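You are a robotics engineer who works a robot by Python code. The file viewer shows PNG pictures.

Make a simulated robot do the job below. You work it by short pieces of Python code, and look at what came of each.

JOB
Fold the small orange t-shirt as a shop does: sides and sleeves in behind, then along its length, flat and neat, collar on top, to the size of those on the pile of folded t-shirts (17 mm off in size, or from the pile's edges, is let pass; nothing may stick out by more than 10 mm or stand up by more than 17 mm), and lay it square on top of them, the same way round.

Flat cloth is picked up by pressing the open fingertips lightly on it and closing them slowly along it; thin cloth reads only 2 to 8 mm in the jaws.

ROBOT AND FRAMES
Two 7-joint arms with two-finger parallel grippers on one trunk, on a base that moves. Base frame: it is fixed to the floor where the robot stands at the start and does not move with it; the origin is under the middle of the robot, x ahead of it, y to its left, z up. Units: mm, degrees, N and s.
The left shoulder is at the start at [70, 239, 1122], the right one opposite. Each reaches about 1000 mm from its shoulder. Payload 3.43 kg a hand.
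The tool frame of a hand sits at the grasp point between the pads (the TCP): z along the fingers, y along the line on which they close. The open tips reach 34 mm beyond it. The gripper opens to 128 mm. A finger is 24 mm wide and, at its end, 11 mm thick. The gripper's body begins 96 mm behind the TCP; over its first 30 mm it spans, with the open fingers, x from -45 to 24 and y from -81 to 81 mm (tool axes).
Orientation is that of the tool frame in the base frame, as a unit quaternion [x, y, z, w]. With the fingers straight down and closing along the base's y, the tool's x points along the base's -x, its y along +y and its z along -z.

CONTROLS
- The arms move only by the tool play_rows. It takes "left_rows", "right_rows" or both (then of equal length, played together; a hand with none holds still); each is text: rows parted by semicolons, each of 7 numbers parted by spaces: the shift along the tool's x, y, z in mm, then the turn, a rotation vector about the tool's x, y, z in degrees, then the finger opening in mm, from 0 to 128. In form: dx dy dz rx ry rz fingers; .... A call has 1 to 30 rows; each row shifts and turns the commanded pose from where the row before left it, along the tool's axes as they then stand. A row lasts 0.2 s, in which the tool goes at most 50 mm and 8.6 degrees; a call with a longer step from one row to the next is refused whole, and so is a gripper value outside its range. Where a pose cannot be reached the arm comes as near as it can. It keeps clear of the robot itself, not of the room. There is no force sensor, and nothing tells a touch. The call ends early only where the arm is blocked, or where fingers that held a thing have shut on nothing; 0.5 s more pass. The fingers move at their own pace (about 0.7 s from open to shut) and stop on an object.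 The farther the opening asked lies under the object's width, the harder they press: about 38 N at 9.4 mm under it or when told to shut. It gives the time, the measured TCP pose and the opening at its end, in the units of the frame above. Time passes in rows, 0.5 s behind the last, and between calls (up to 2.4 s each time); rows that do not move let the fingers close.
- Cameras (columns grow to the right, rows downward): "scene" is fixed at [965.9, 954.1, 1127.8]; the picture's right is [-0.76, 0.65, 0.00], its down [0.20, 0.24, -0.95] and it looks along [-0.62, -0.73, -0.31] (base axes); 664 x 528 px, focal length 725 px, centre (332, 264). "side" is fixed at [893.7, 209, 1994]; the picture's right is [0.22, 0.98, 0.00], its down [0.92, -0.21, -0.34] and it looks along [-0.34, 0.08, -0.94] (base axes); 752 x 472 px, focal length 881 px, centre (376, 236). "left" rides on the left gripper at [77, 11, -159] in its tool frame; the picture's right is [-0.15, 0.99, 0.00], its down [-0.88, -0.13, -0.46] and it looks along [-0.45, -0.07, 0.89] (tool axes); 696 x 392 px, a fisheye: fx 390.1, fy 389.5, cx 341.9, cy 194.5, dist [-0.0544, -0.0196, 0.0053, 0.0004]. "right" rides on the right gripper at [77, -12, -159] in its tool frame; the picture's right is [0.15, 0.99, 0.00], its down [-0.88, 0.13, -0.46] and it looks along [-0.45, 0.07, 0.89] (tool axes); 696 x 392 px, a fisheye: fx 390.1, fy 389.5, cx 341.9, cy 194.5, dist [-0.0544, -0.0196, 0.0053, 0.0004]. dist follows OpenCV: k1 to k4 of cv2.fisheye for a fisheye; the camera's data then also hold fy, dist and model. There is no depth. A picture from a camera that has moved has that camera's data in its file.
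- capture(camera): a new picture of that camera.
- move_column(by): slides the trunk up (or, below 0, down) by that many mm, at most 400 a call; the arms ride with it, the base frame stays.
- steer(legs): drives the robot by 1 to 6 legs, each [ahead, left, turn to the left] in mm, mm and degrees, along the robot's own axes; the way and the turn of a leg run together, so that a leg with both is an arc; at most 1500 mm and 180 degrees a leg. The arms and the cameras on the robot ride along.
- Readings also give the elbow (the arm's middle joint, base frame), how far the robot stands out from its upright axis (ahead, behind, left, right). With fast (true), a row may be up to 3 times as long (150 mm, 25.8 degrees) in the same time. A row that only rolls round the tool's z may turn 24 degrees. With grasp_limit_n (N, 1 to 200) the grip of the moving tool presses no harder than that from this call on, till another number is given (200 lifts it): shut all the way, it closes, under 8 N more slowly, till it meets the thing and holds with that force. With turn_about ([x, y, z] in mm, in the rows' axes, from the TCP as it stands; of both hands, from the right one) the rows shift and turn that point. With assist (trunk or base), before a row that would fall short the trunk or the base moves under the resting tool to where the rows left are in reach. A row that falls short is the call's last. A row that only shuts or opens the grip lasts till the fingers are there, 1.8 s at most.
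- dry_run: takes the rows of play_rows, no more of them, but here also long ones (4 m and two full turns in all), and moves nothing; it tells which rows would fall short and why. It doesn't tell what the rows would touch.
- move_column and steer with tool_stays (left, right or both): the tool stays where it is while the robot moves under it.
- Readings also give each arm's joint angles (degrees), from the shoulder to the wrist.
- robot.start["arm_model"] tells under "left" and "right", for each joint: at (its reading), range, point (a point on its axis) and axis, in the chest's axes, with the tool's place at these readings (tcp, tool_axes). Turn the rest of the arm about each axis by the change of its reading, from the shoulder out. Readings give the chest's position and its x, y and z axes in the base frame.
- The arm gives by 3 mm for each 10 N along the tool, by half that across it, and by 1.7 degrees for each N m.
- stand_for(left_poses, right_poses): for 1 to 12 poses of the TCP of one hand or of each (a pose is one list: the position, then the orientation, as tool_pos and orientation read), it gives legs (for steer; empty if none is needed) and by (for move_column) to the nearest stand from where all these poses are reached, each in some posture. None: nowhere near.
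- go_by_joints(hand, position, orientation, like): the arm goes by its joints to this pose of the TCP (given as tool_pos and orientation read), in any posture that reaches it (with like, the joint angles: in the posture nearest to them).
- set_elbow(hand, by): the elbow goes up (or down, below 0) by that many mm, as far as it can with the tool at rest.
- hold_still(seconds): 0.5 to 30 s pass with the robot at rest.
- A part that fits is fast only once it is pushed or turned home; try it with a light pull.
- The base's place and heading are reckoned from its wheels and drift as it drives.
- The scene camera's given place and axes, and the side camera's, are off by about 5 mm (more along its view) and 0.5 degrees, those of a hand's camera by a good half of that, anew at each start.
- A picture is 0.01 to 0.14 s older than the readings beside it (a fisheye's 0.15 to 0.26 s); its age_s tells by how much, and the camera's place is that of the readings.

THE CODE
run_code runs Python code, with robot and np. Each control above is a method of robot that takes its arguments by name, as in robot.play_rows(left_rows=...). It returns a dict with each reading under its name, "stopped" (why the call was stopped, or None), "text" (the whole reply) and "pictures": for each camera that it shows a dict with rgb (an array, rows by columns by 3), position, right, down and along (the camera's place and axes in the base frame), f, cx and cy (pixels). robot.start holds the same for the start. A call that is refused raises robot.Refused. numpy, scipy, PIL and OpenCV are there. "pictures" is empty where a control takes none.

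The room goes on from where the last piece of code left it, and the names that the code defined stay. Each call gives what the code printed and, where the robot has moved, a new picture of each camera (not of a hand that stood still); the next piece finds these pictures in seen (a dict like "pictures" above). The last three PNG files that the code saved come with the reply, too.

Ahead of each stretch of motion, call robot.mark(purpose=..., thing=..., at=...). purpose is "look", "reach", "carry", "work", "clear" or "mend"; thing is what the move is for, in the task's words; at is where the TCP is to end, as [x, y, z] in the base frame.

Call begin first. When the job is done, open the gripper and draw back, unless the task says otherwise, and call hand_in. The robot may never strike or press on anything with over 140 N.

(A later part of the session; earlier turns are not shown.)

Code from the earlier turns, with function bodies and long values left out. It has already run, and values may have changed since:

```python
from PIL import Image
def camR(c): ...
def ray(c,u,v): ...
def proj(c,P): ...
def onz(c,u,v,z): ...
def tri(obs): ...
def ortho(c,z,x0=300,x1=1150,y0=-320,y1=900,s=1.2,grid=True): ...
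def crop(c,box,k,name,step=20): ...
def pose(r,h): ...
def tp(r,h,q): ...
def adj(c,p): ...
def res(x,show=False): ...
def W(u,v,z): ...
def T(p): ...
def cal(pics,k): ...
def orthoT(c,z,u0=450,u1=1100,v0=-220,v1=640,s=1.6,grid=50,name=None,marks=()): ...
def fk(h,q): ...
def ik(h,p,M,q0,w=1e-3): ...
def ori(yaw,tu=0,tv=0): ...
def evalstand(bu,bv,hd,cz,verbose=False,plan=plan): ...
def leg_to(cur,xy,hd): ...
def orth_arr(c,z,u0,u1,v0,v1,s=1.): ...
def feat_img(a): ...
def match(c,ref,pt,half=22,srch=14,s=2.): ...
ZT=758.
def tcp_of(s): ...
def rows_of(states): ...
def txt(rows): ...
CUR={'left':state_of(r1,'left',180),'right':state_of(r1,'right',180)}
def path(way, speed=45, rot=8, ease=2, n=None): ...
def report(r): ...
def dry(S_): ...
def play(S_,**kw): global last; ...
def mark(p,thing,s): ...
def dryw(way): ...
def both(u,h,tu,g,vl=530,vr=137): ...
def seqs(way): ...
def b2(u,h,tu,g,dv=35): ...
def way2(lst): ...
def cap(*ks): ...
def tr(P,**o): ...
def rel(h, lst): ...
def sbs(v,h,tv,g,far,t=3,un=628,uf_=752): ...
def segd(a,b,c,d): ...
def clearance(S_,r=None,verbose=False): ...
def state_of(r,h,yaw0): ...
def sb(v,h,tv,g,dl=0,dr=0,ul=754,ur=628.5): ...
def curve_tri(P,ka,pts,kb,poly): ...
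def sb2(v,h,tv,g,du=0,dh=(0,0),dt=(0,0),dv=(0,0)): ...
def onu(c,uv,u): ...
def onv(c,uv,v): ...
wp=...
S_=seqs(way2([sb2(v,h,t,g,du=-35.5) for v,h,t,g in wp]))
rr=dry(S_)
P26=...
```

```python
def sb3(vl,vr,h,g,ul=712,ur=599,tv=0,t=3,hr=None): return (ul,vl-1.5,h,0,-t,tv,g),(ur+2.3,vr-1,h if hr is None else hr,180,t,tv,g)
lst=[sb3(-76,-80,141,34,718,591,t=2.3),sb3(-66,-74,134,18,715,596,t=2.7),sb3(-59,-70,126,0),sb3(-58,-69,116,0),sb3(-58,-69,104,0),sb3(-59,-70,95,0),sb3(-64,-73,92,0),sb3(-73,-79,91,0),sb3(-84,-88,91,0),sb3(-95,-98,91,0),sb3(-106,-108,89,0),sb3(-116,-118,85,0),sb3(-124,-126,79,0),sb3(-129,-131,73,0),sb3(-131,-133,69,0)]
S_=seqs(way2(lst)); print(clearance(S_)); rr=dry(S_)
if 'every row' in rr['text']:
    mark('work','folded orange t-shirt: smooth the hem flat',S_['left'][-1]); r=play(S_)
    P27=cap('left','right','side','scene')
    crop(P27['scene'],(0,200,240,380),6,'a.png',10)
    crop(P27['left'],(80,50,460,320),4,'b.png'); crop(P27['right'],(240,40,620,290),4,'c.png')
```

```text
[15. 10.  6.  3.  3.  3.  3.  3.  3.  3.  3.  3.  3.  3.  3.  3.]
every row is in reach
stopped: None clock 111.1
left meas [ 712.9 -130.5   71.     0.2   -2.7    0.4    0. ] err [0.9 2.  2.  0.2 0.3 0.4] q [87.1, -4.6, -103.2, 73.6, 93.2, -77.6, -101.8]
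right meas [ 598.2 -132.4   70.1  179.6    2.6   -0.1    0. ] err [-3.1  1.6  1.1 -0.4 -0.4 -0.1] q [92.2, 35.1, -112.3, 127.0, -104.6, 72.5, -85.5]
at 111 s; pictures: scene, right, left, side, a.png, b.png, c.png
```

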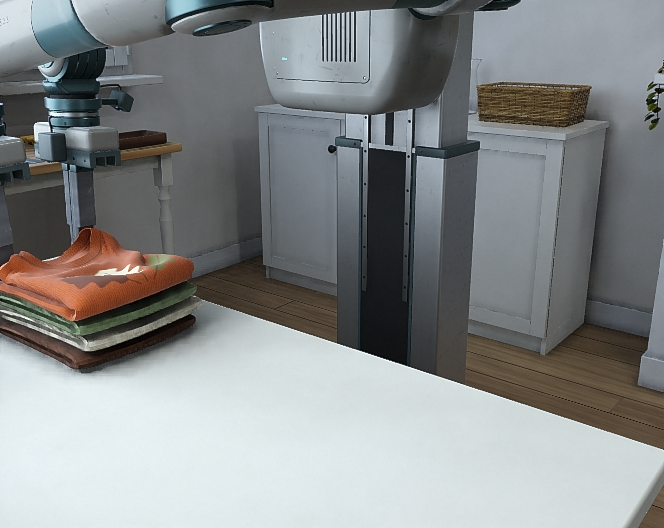

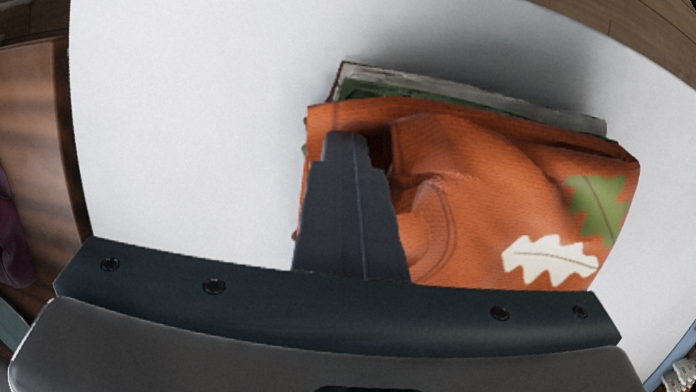

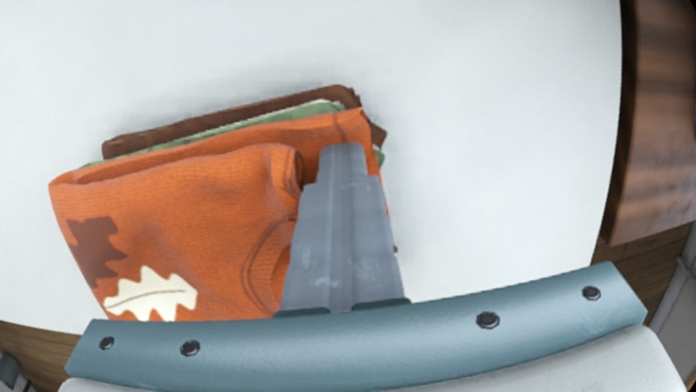

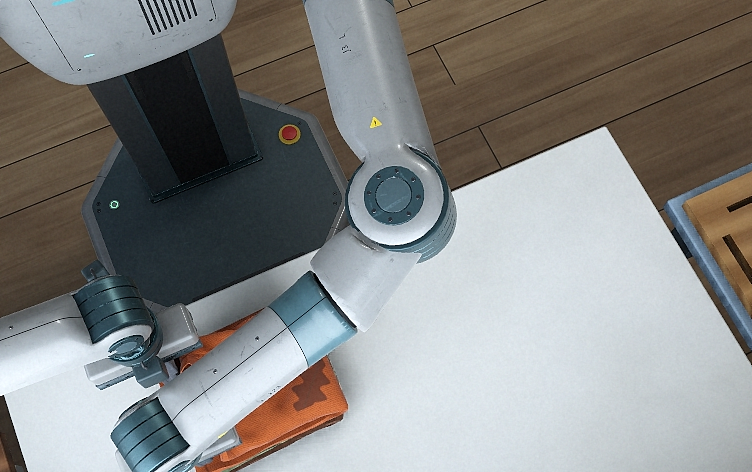

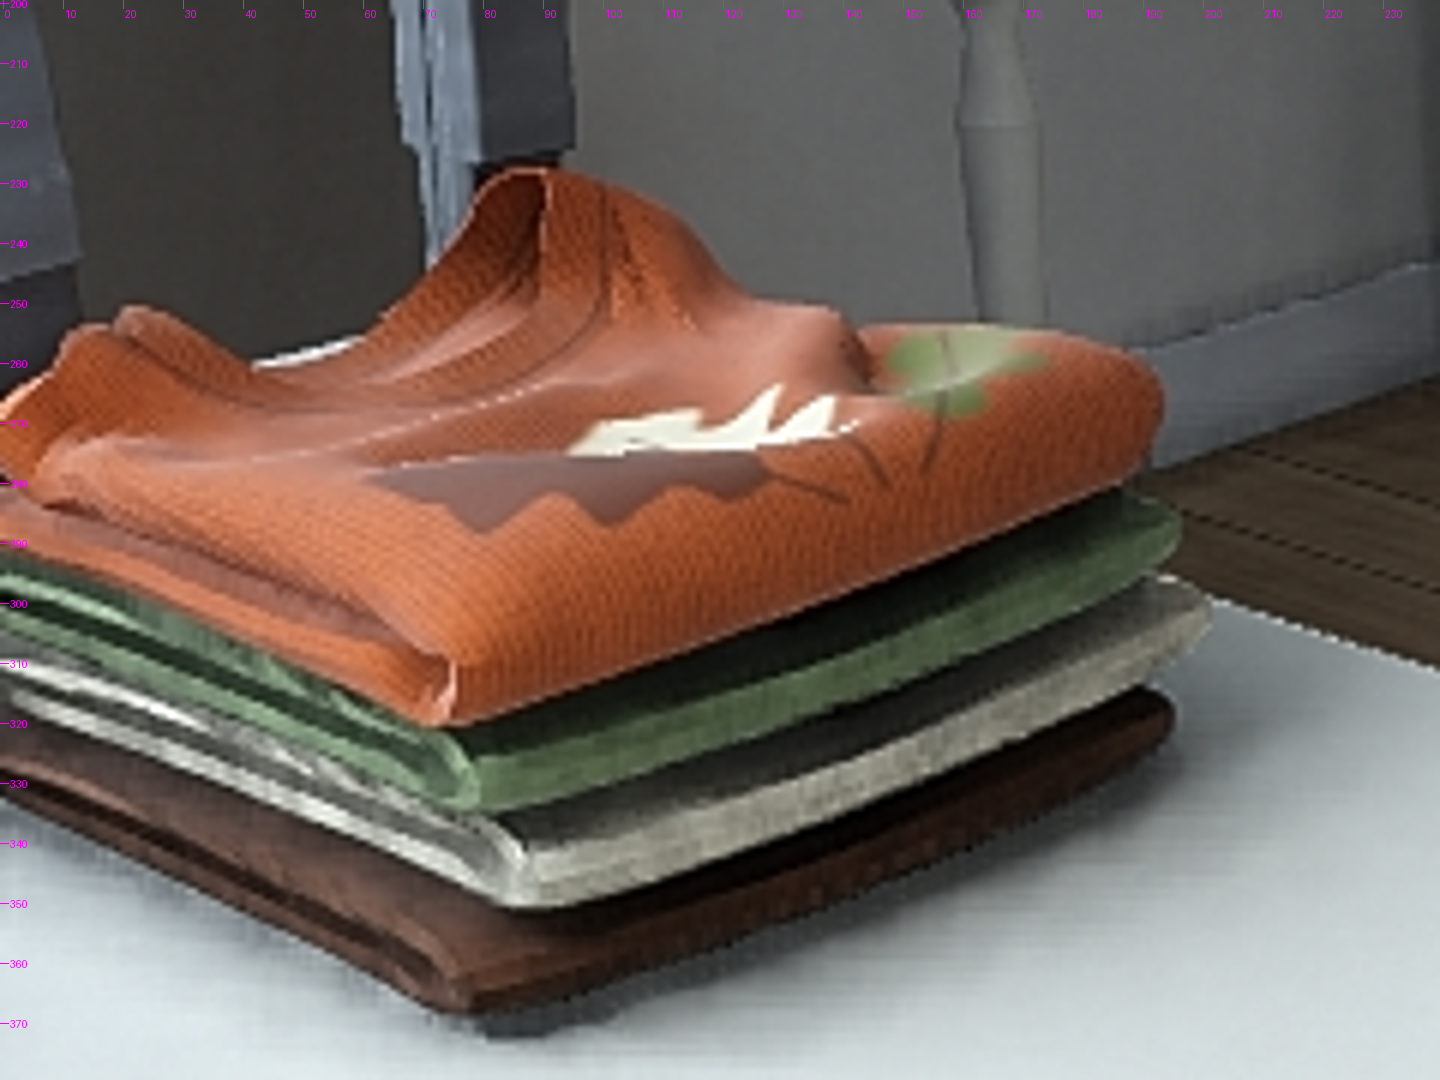

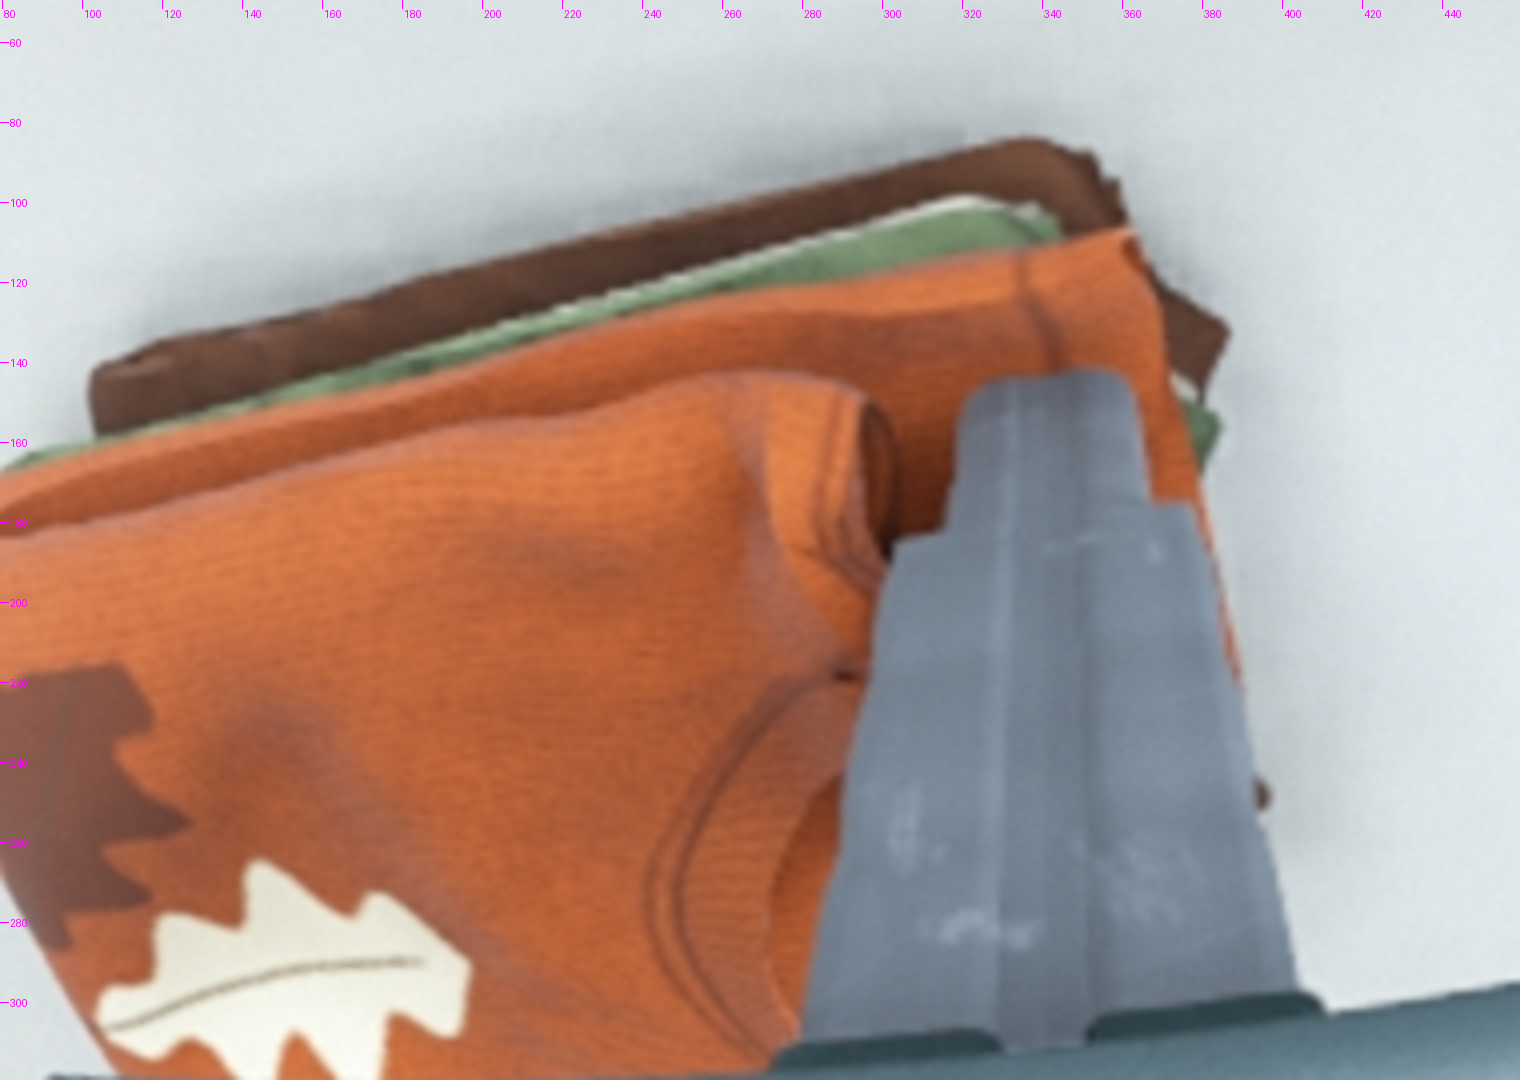

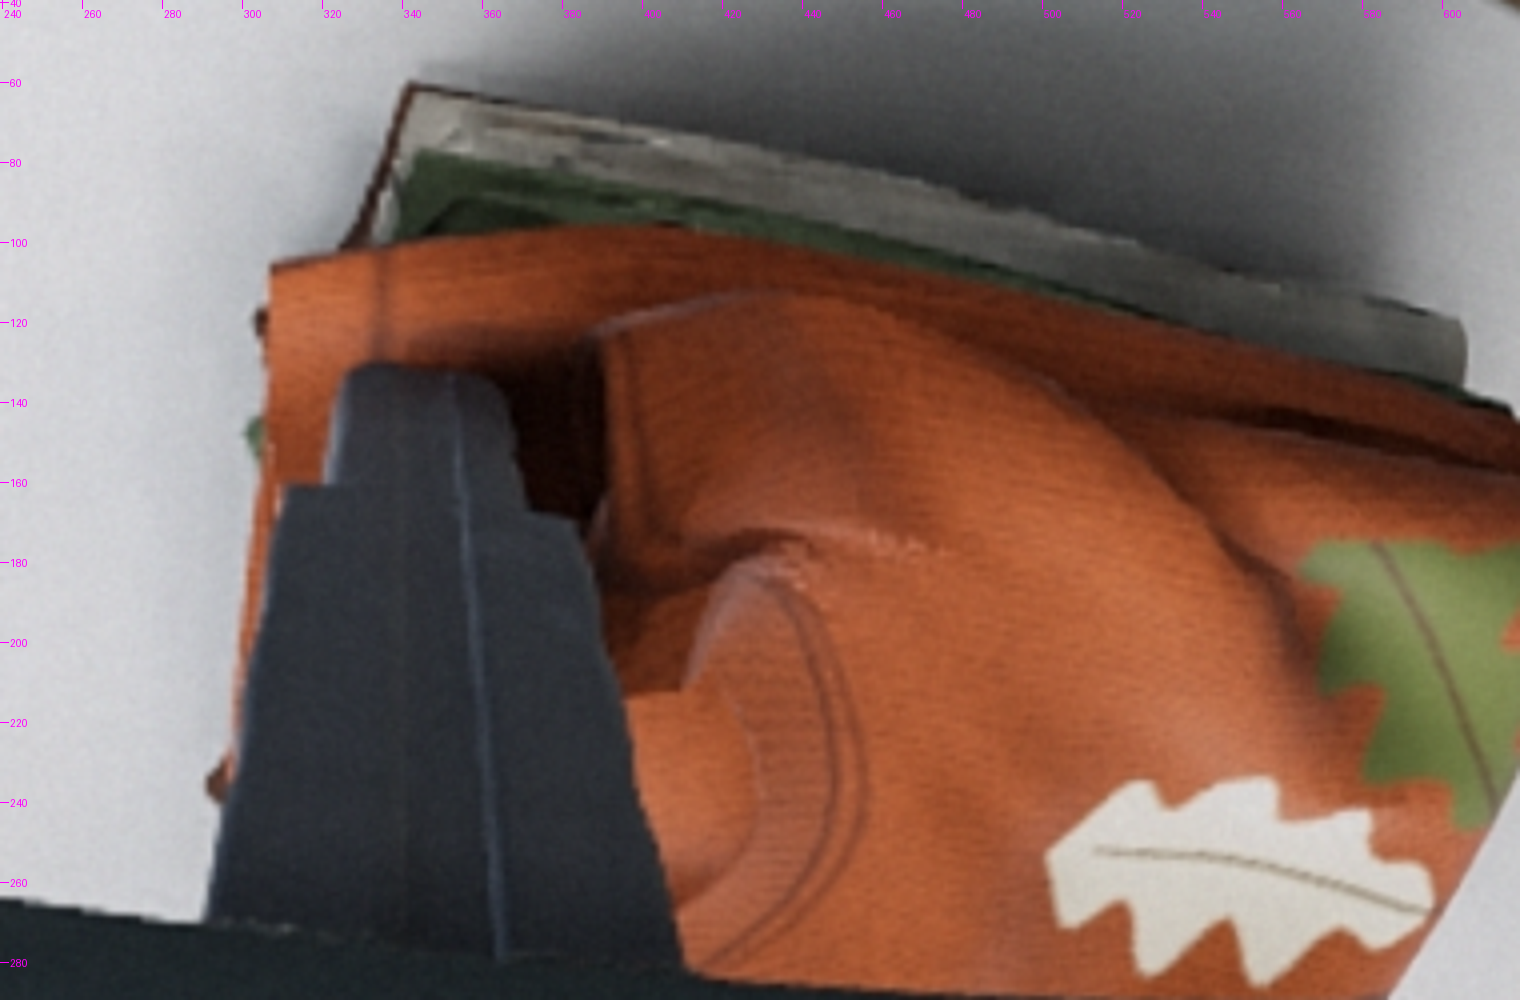

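```python
P28=cap('left','right','side','scene')
print(CUR)
crop(P28['scene'],(0,200,240,380),5,'a.png',20)
crop(P28['left'],(80,50,460,320),3,'b.png',20)
crop(P28['right'],(240,40,620,290),3,'c.png',20)
import inspect
```

```text
{'left': array([ 712. , -132.5,   69. ,    0. ,   -3. ,    0. ,    0. ]), 'right': array([ 601.3, -134. ,   69. ,  180. ,    3. ,    0. ,    0. ])}
at 111 s; pictures: a.png, b.png, c.png
```

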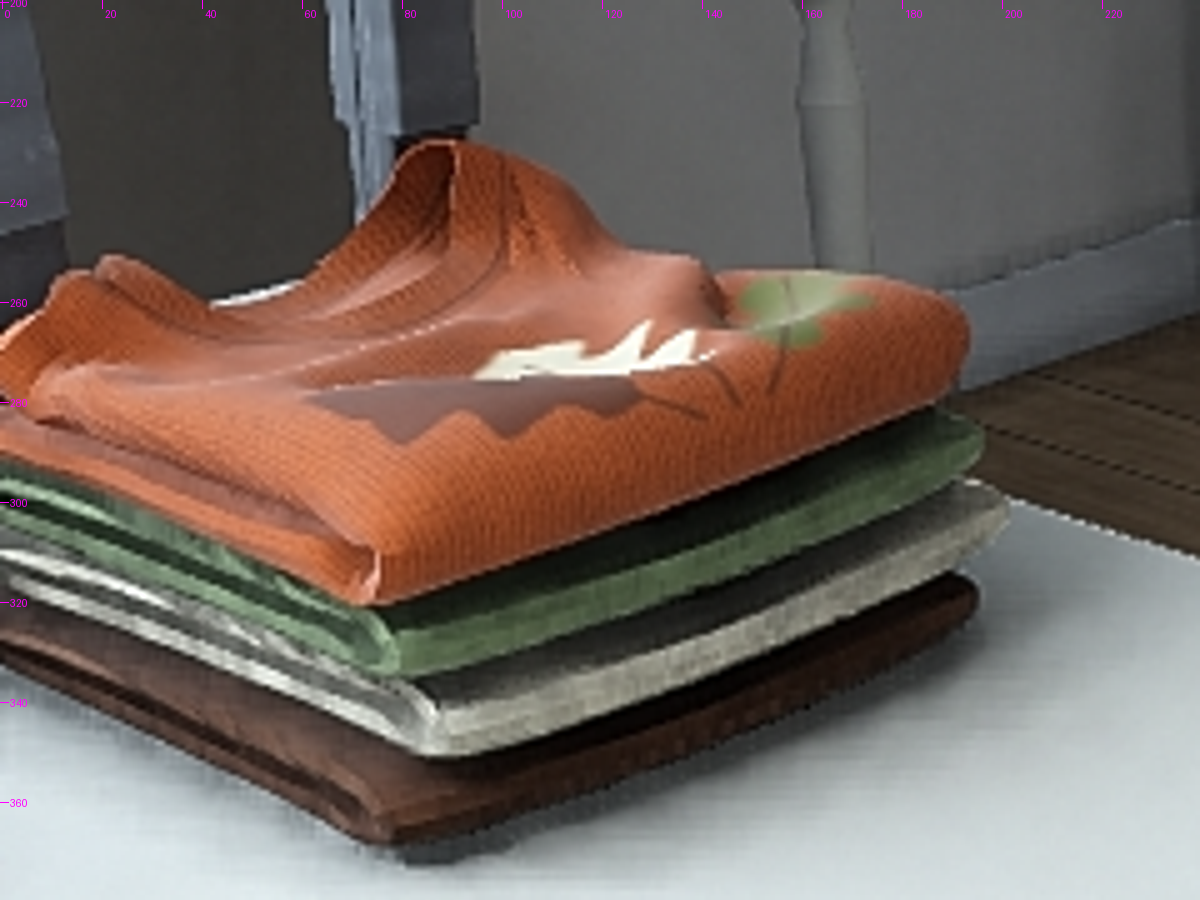

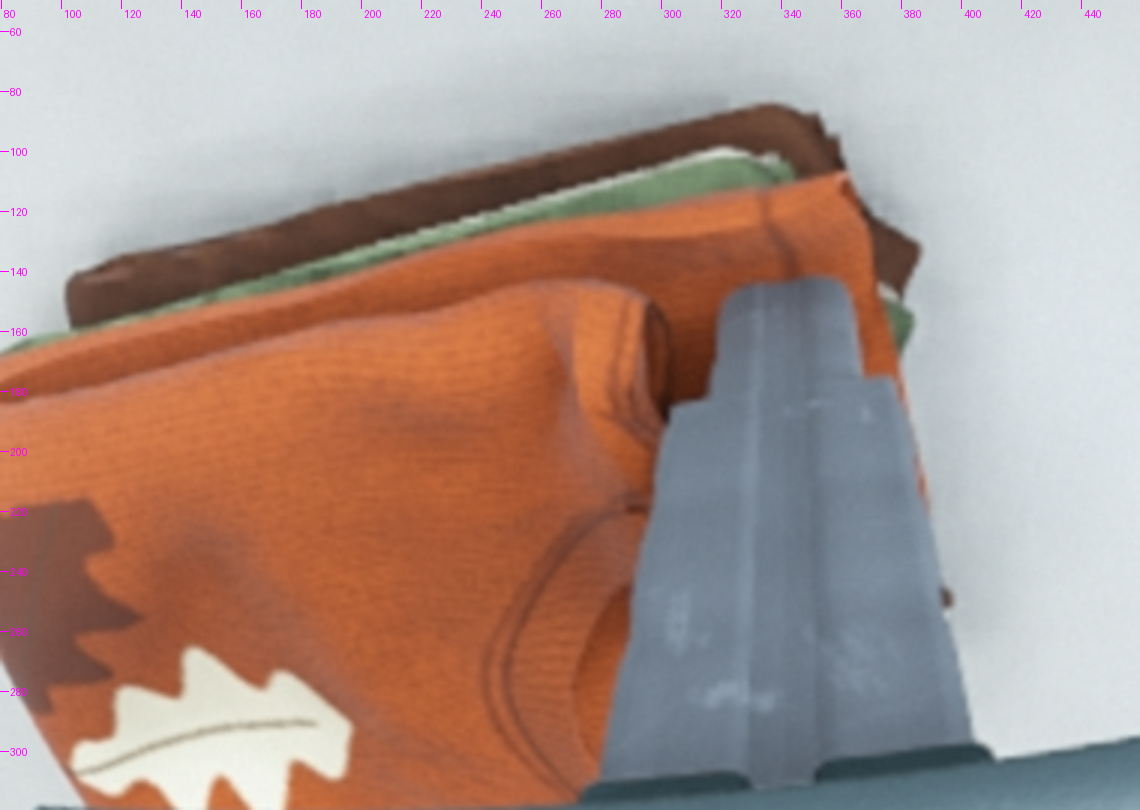

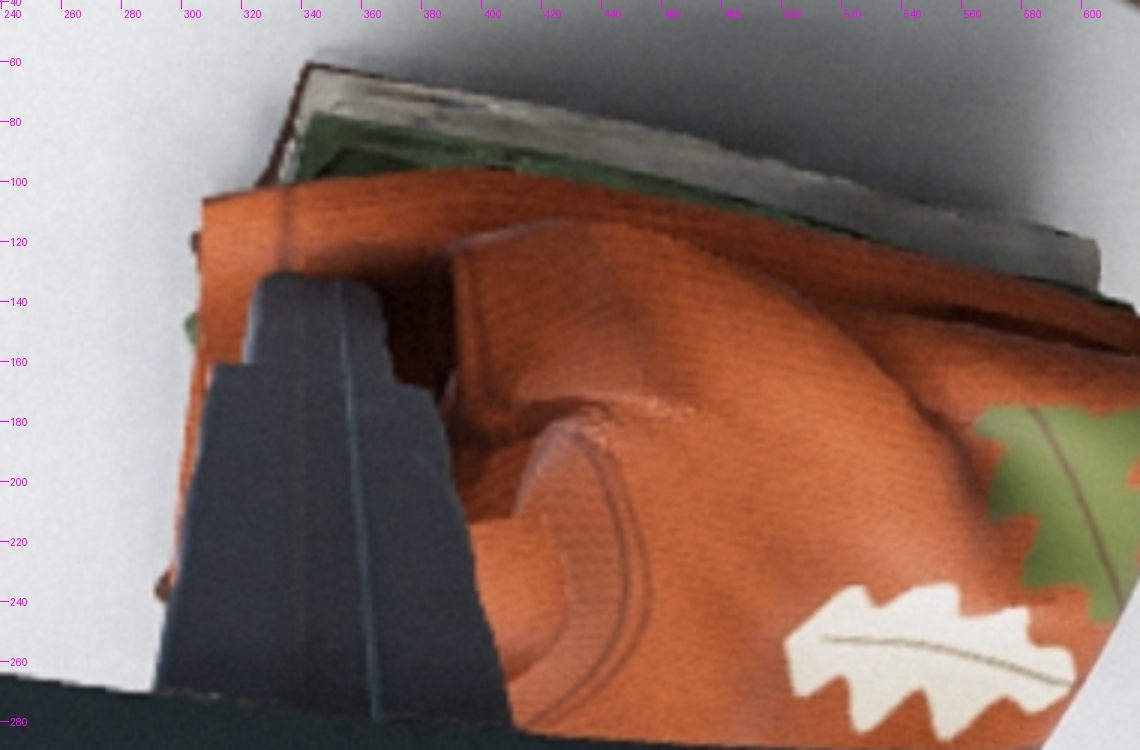

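```python
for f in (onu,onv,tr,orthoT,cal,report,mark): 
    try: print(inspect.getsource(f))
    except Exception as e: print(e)
orthoT(cal(P28,'left'),ZT+66,520,800,-200,100,3,grid=20,name='a.png')
orthoT(cal(P28,'right'),ZT+66,520,800,-200,100,3,grid=20,name='b.png')
crop(P28['side'],(0,0,752,472),1.5,'c.png',40)
```

```text
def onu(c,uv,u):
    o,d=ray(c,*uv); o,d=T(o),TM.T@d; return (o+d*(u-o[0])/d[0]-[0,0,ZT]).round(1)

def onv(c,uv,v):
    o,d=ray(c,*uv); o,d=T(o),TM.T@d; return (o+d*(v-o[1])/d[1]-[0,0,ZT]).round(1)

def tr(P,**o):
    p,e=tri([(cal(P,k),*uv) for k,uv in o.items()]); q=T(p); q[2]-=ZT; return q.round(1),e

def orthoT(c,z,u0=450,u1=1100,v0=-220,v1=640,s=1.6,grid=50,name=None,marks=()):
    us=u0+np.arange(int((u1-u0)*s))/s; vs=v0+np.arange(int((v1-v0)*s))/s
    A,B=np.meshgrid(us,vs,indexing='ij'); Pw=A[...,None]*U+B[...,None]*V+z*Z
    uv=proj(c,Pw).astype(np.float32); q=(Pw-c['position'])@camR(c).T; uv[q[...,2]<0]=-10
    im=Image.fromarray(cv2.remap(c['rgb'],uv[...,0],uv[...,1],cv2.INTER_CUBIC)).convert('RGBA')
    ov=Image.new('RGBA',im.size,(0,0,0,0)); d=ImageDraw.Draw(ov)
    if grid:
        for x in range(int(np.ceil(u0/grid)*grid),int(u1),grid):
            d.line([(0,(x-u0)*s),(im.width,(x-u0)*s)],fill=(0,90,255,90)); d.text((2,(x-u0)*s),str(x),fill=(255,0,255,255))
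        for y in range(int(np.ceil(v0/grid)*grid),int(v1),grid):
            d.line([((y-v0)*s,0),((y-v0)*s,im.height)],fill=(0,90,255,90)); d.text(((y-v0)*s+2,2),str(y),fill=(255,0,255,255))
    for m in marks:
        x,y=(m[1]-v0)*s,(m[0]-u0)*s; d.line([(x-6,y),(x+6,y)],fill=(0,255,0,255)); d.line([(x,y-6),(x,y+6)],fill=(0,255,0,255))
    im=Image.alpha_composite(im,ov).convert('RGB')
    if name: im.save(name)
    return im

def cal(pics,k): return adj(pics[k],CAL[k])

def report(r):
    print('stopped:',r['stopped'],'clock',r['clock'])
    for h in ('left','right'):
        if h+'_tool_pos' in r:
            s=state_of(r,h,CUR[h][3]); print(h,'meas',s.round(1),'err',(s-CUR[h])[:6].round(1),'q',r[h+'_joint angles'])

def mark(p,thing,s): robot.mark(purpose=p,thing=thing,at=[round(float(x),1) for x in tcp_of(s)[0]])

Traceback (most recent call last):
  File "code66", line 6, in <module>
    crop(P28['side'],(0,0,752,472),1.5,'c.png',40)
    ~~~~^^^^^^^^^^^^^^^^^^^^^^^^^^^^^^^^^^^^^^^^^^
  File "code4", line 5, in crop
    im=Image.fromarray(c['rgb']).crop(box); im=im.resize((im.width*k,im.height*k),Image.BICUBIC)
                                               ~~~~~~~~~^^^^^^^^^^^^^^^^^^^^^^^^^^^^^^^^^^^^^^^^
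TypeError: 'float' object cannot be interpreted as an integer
at 111 s; pictures: a.png, b.png
```

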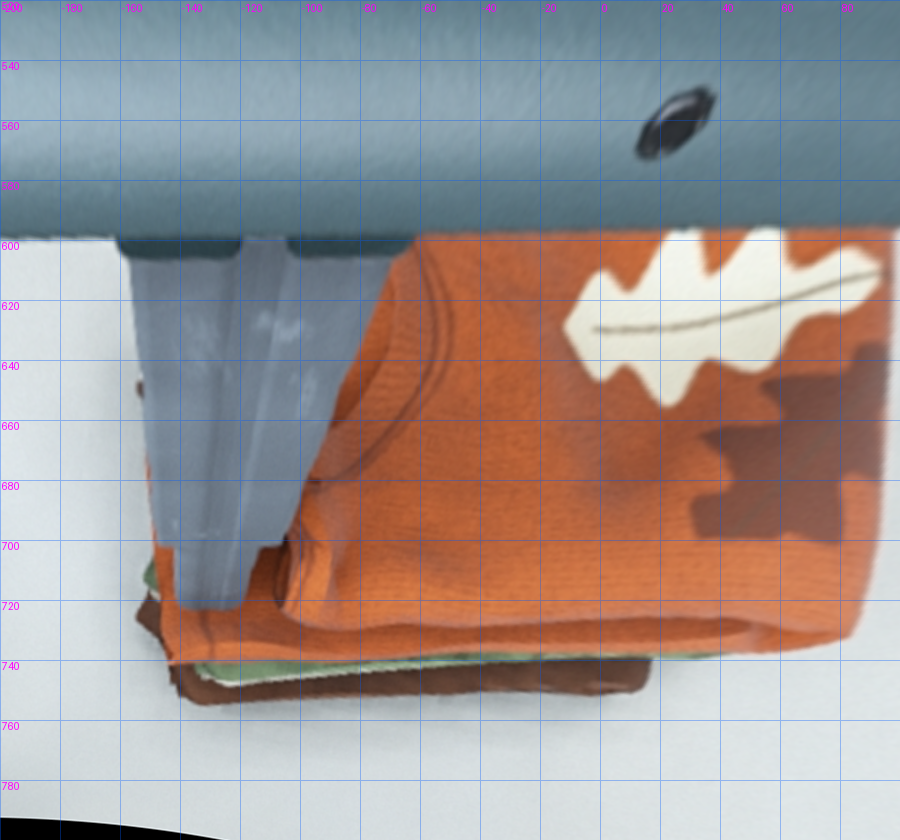

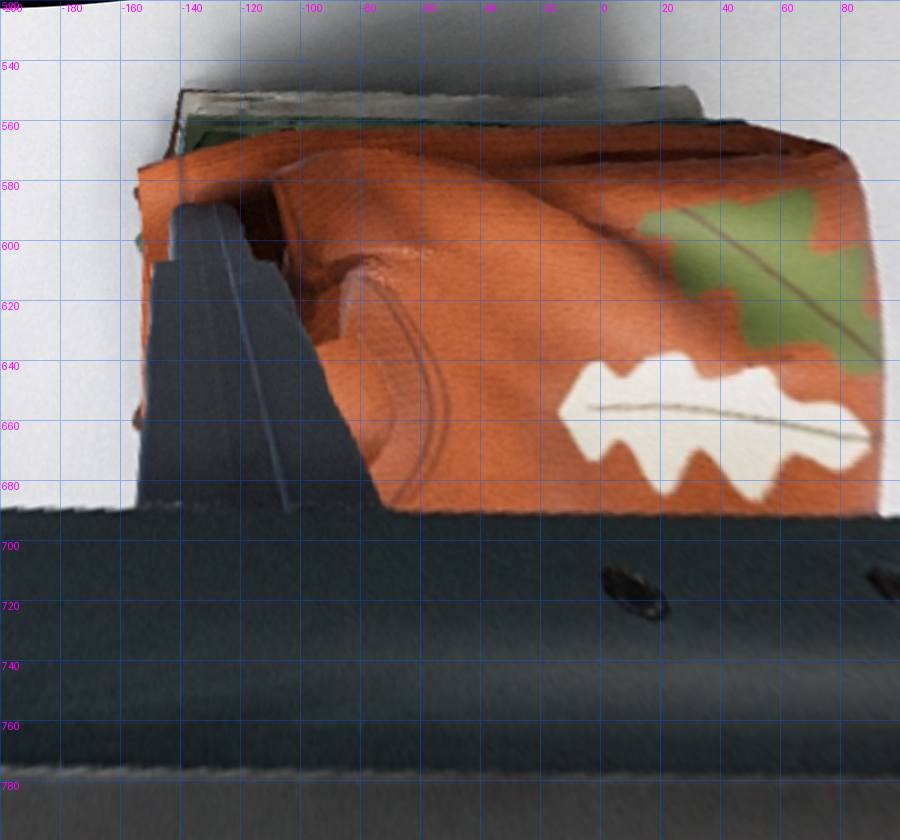

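```python
crop(P28['right'],(360,90,500,240),7,'a.png',10)
crop(P28['left'],(220,120,330,320),6,'b.png',10)
crop(P28['scene'],(0,215,150,310),8,'c.png',10)
print('near tip',tr(P28,right=(433,179),scene=(89,229)))
print('far tip',tr(P28,left=(292,216),scene=(20,252)))
print('neck front',tr(P28,left=(270,270),right=(429,232)))
print('leaf tip',tr(P28,left=(197,290),right=(501,253)))
```

```text
near tip (array([595.8, -99.5, 111.8]), [10.4, 10.4])
far tip (array([ 704.6, -105. ,  105. ]), [1.6, 1.6])
neck front (array([644.6, -72.4,  67.4]), [0.5, 0.5])
leaf tip (array([645. , -24.9,  82.7]), [0.5, 0.5])
at 111 s; pictures: a.png, b.png, c.png
```

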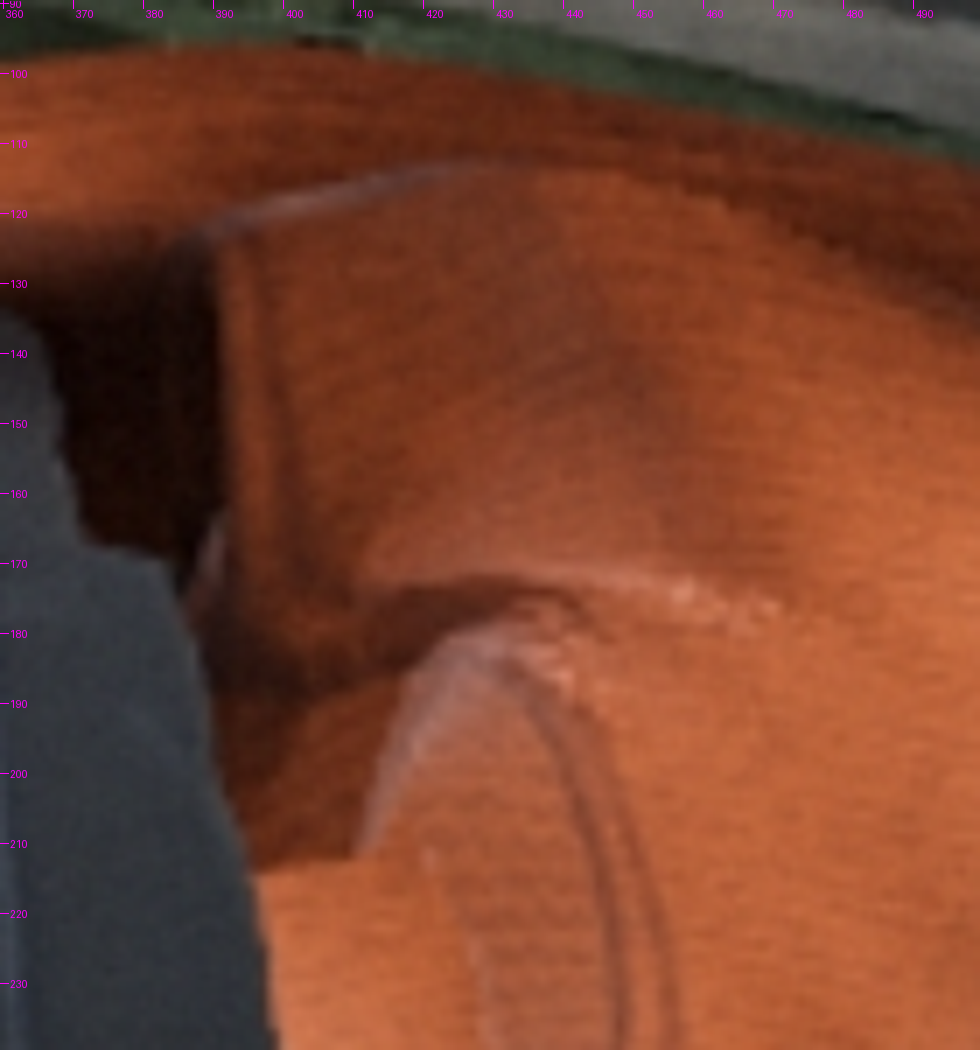

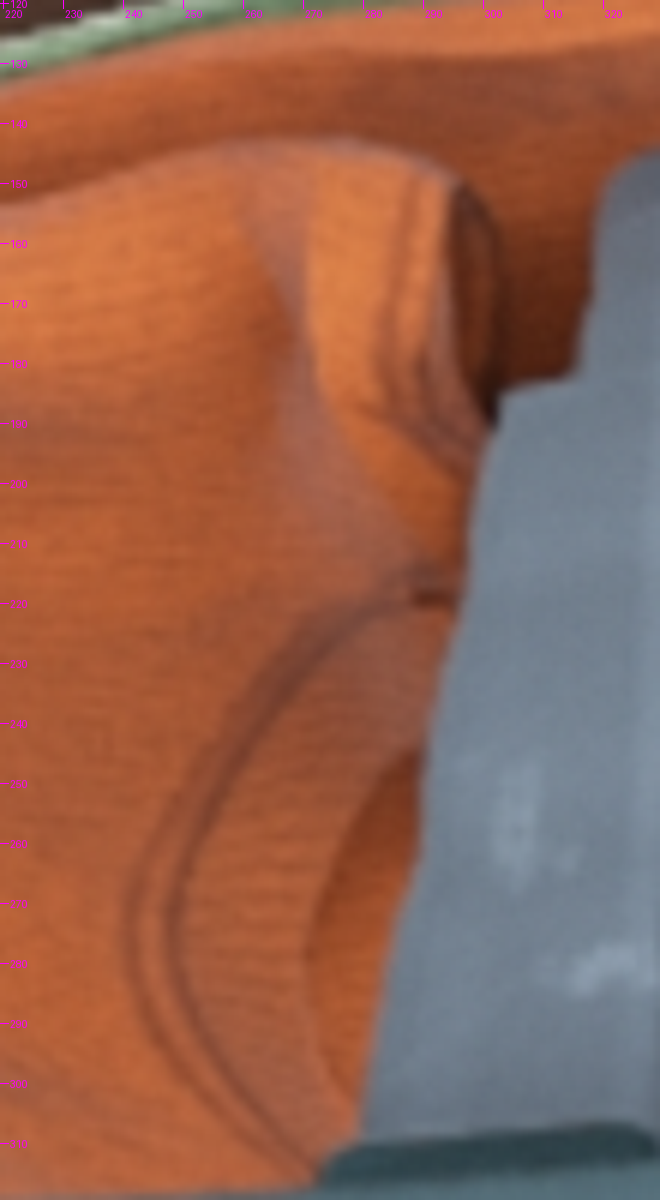

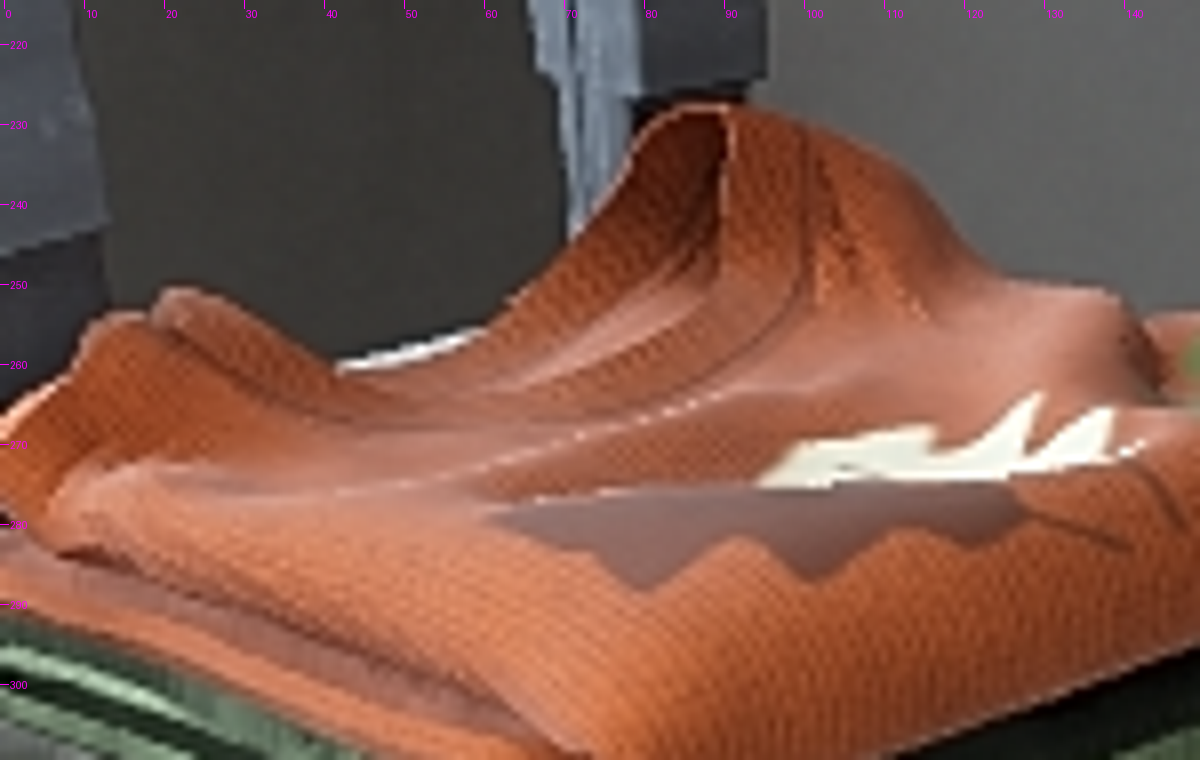

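```python
def sb4(v,h,hr=None,vr=None,g=0,ul=708,ur=595,tv=0): return sb3(v,v if vr is None else vr,h,g,ul=ul,ur=ur,hr=hr,tv=tv)
w1=way2([sb3(-133,-135,100,0),sb4(-125,130),sb4(-85,136),sb4(-58,118),sb4(-58,92,hr=95)])
S1=path(w1,speed=32,ease=2)
print(len(S1['left'])-1, clearance(S1)); rr=dry(S1)
```

```text
8 [3. 3. 3. 3. 3. 3. 3. 3. 3.]
every row is in reach
at 111 s; pictures: scene, side
```

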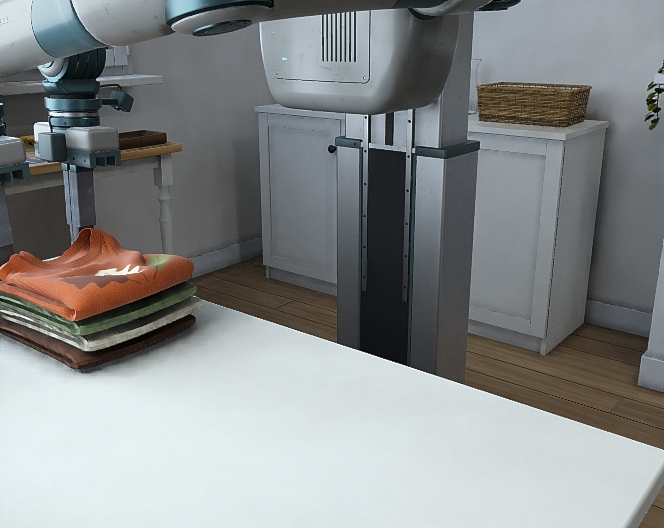

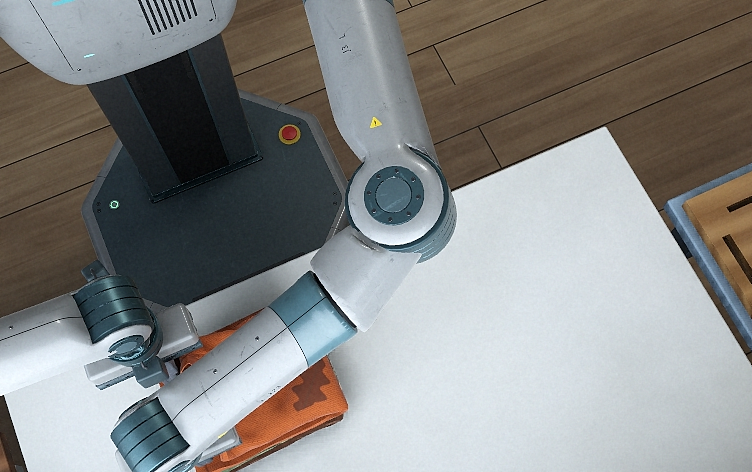

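```python
S1=path(w1,speed=24,ease=2)
mark('work','collar end of the orange t-shirt (smooth it flat)',w1['left'][-1])
play(S1)
P29=cap('left','right','scene')
crop(P29['scene'],(0,200,240,380),5,'a.png',20)
crop(P29['left'],(120,50,500,320),3,'b.png',20)
crop(P29['right'],(200,40,580,290),3,'c.png',20)
```

```text
stopped: None clock 114.4
left meas [708.6 -58.   93.    0.2  -3.   -0.    0. ] err [ 0.6  1.5  1.   0.2  0.  -0. ] q [89.5, 5.9, -102.3, 86.0, 93.1, -78.1, -100.1]
right meas [595.  -59.1  94.8 179.6   2.7   0.1   0. ] err [-2.3 -0.1 -0.2 -0.4 -0.3  0.1] q [94.1, 24.7, -109.3, 124.4, -100.1, 74.0, -78.8]
at 114 s; pictures: scene, right, left, side, a.png, b.png, c.png
```

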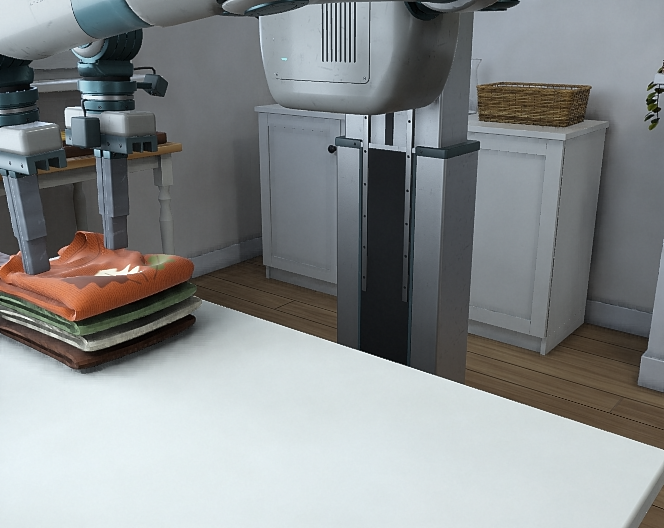

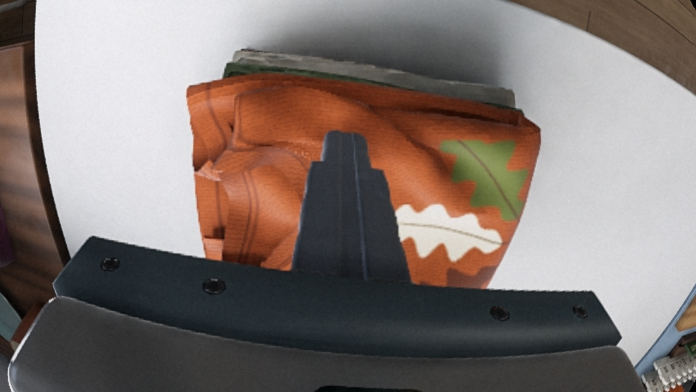

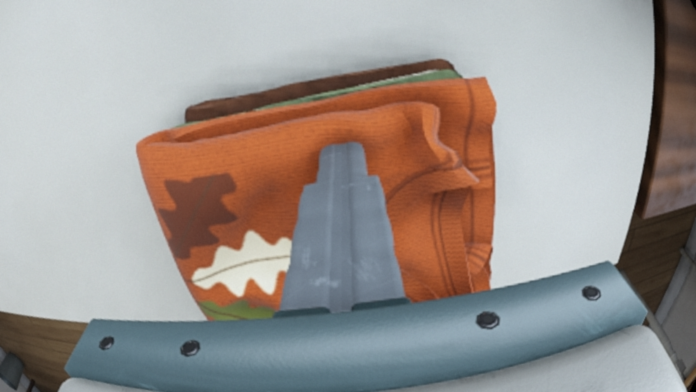

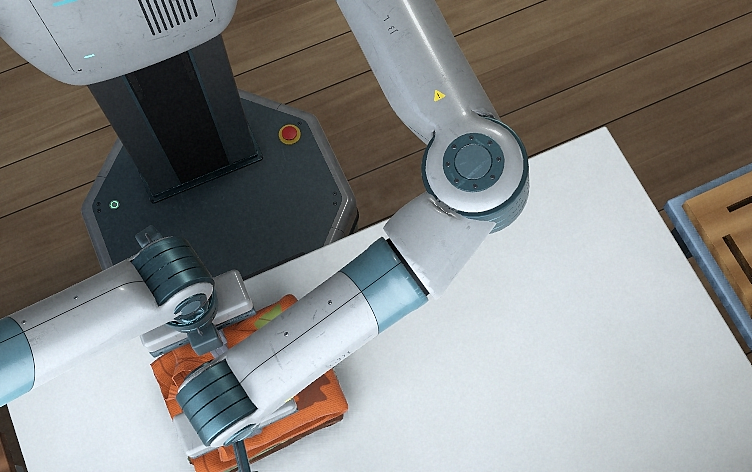

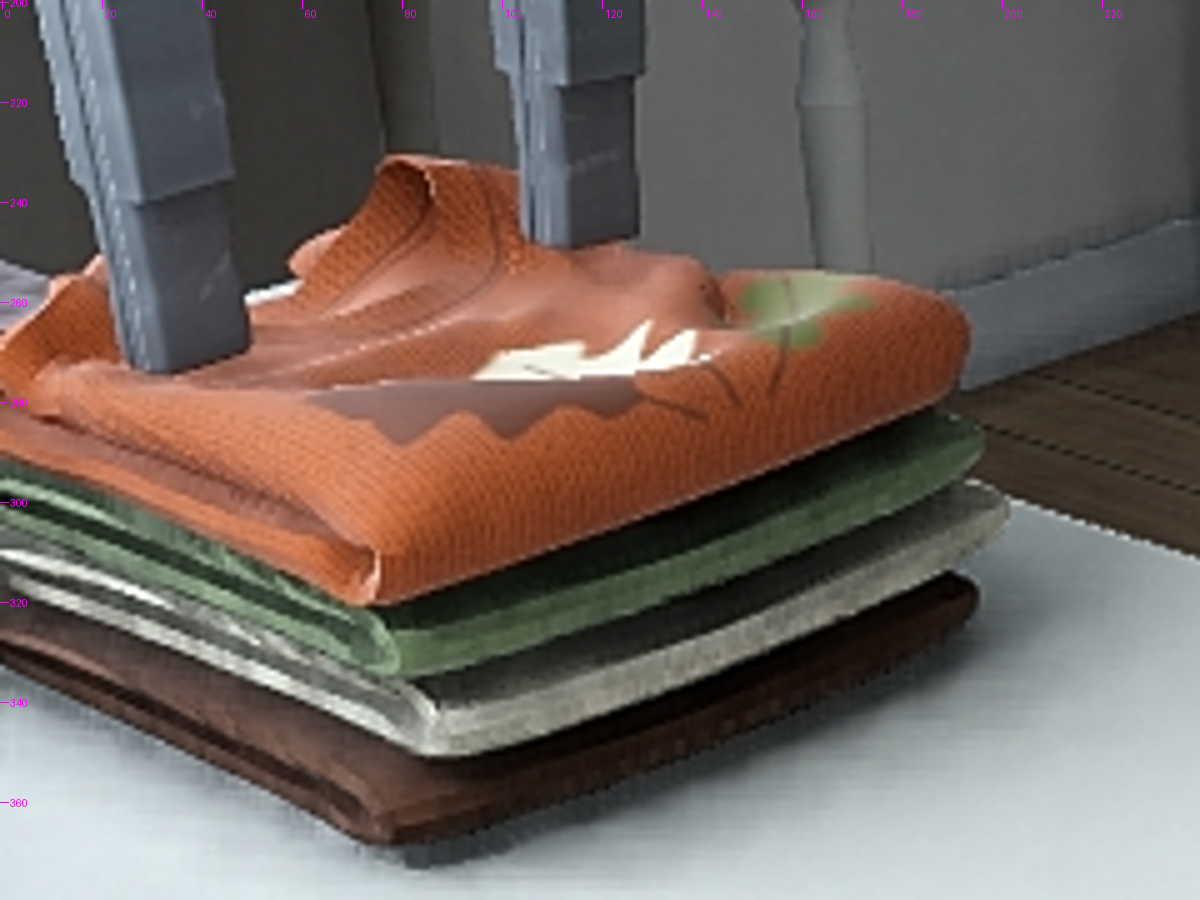

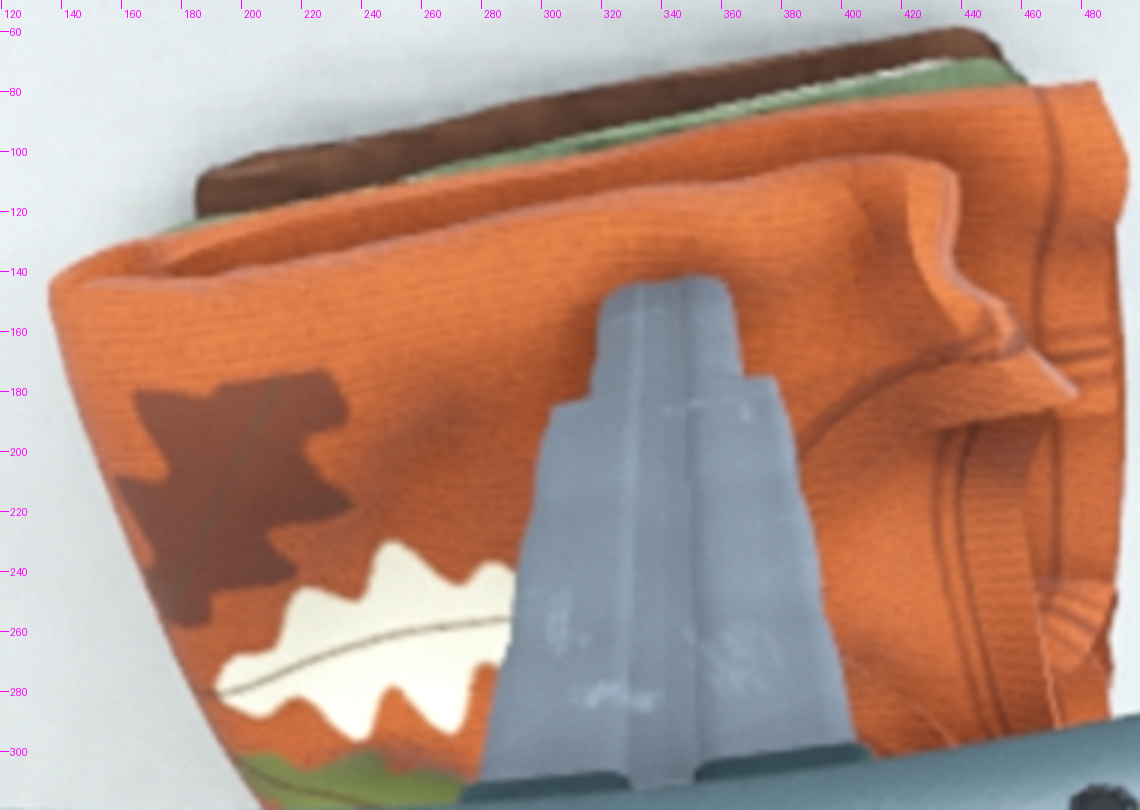

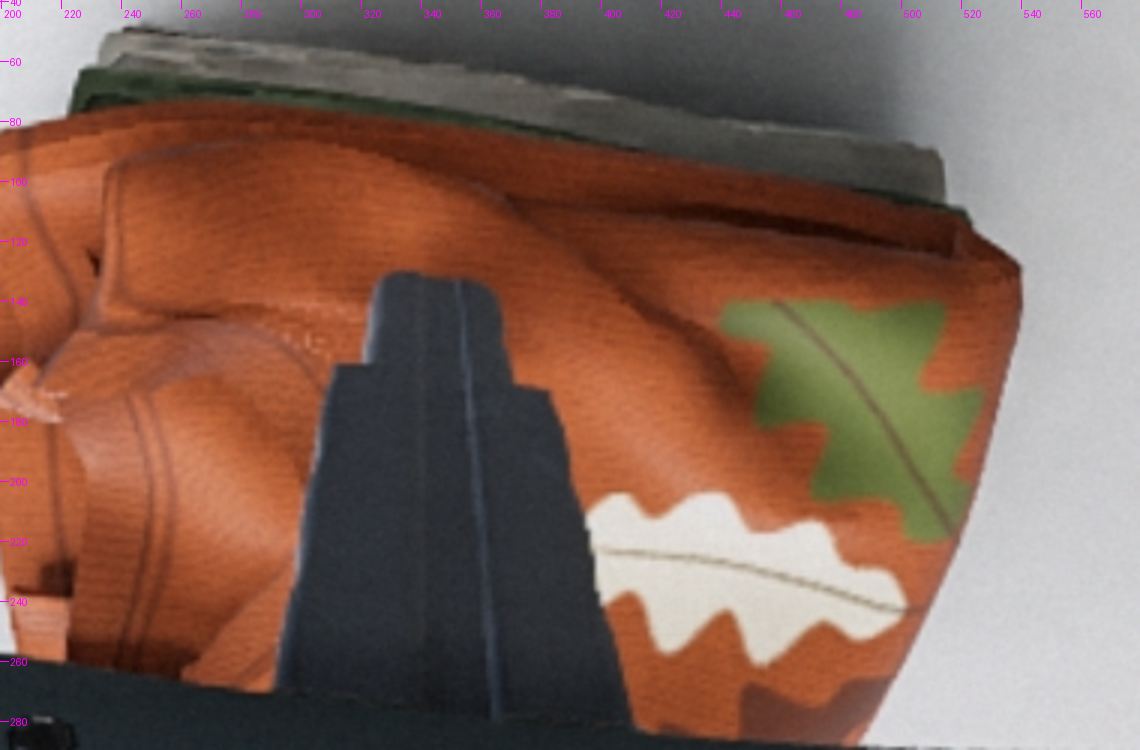

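```python
crop(P29['left'],(390,60,520,310),5,'a.png',10)
crop(P29['right'],(170,60,320,280),5,'b.png',10)
crop(P29['side'],(130,340,230,472),7,'c.png',10)
```

```text
Traceback (most recent call last):
  File "code70", line 3, in <module>
    crop(P29['side'],(130,340,230,472),7,'c.png',10)
         ~~~^^^^^^^^
KeyError: 'side'
at 114 s; pictures: a.png, b.png
```

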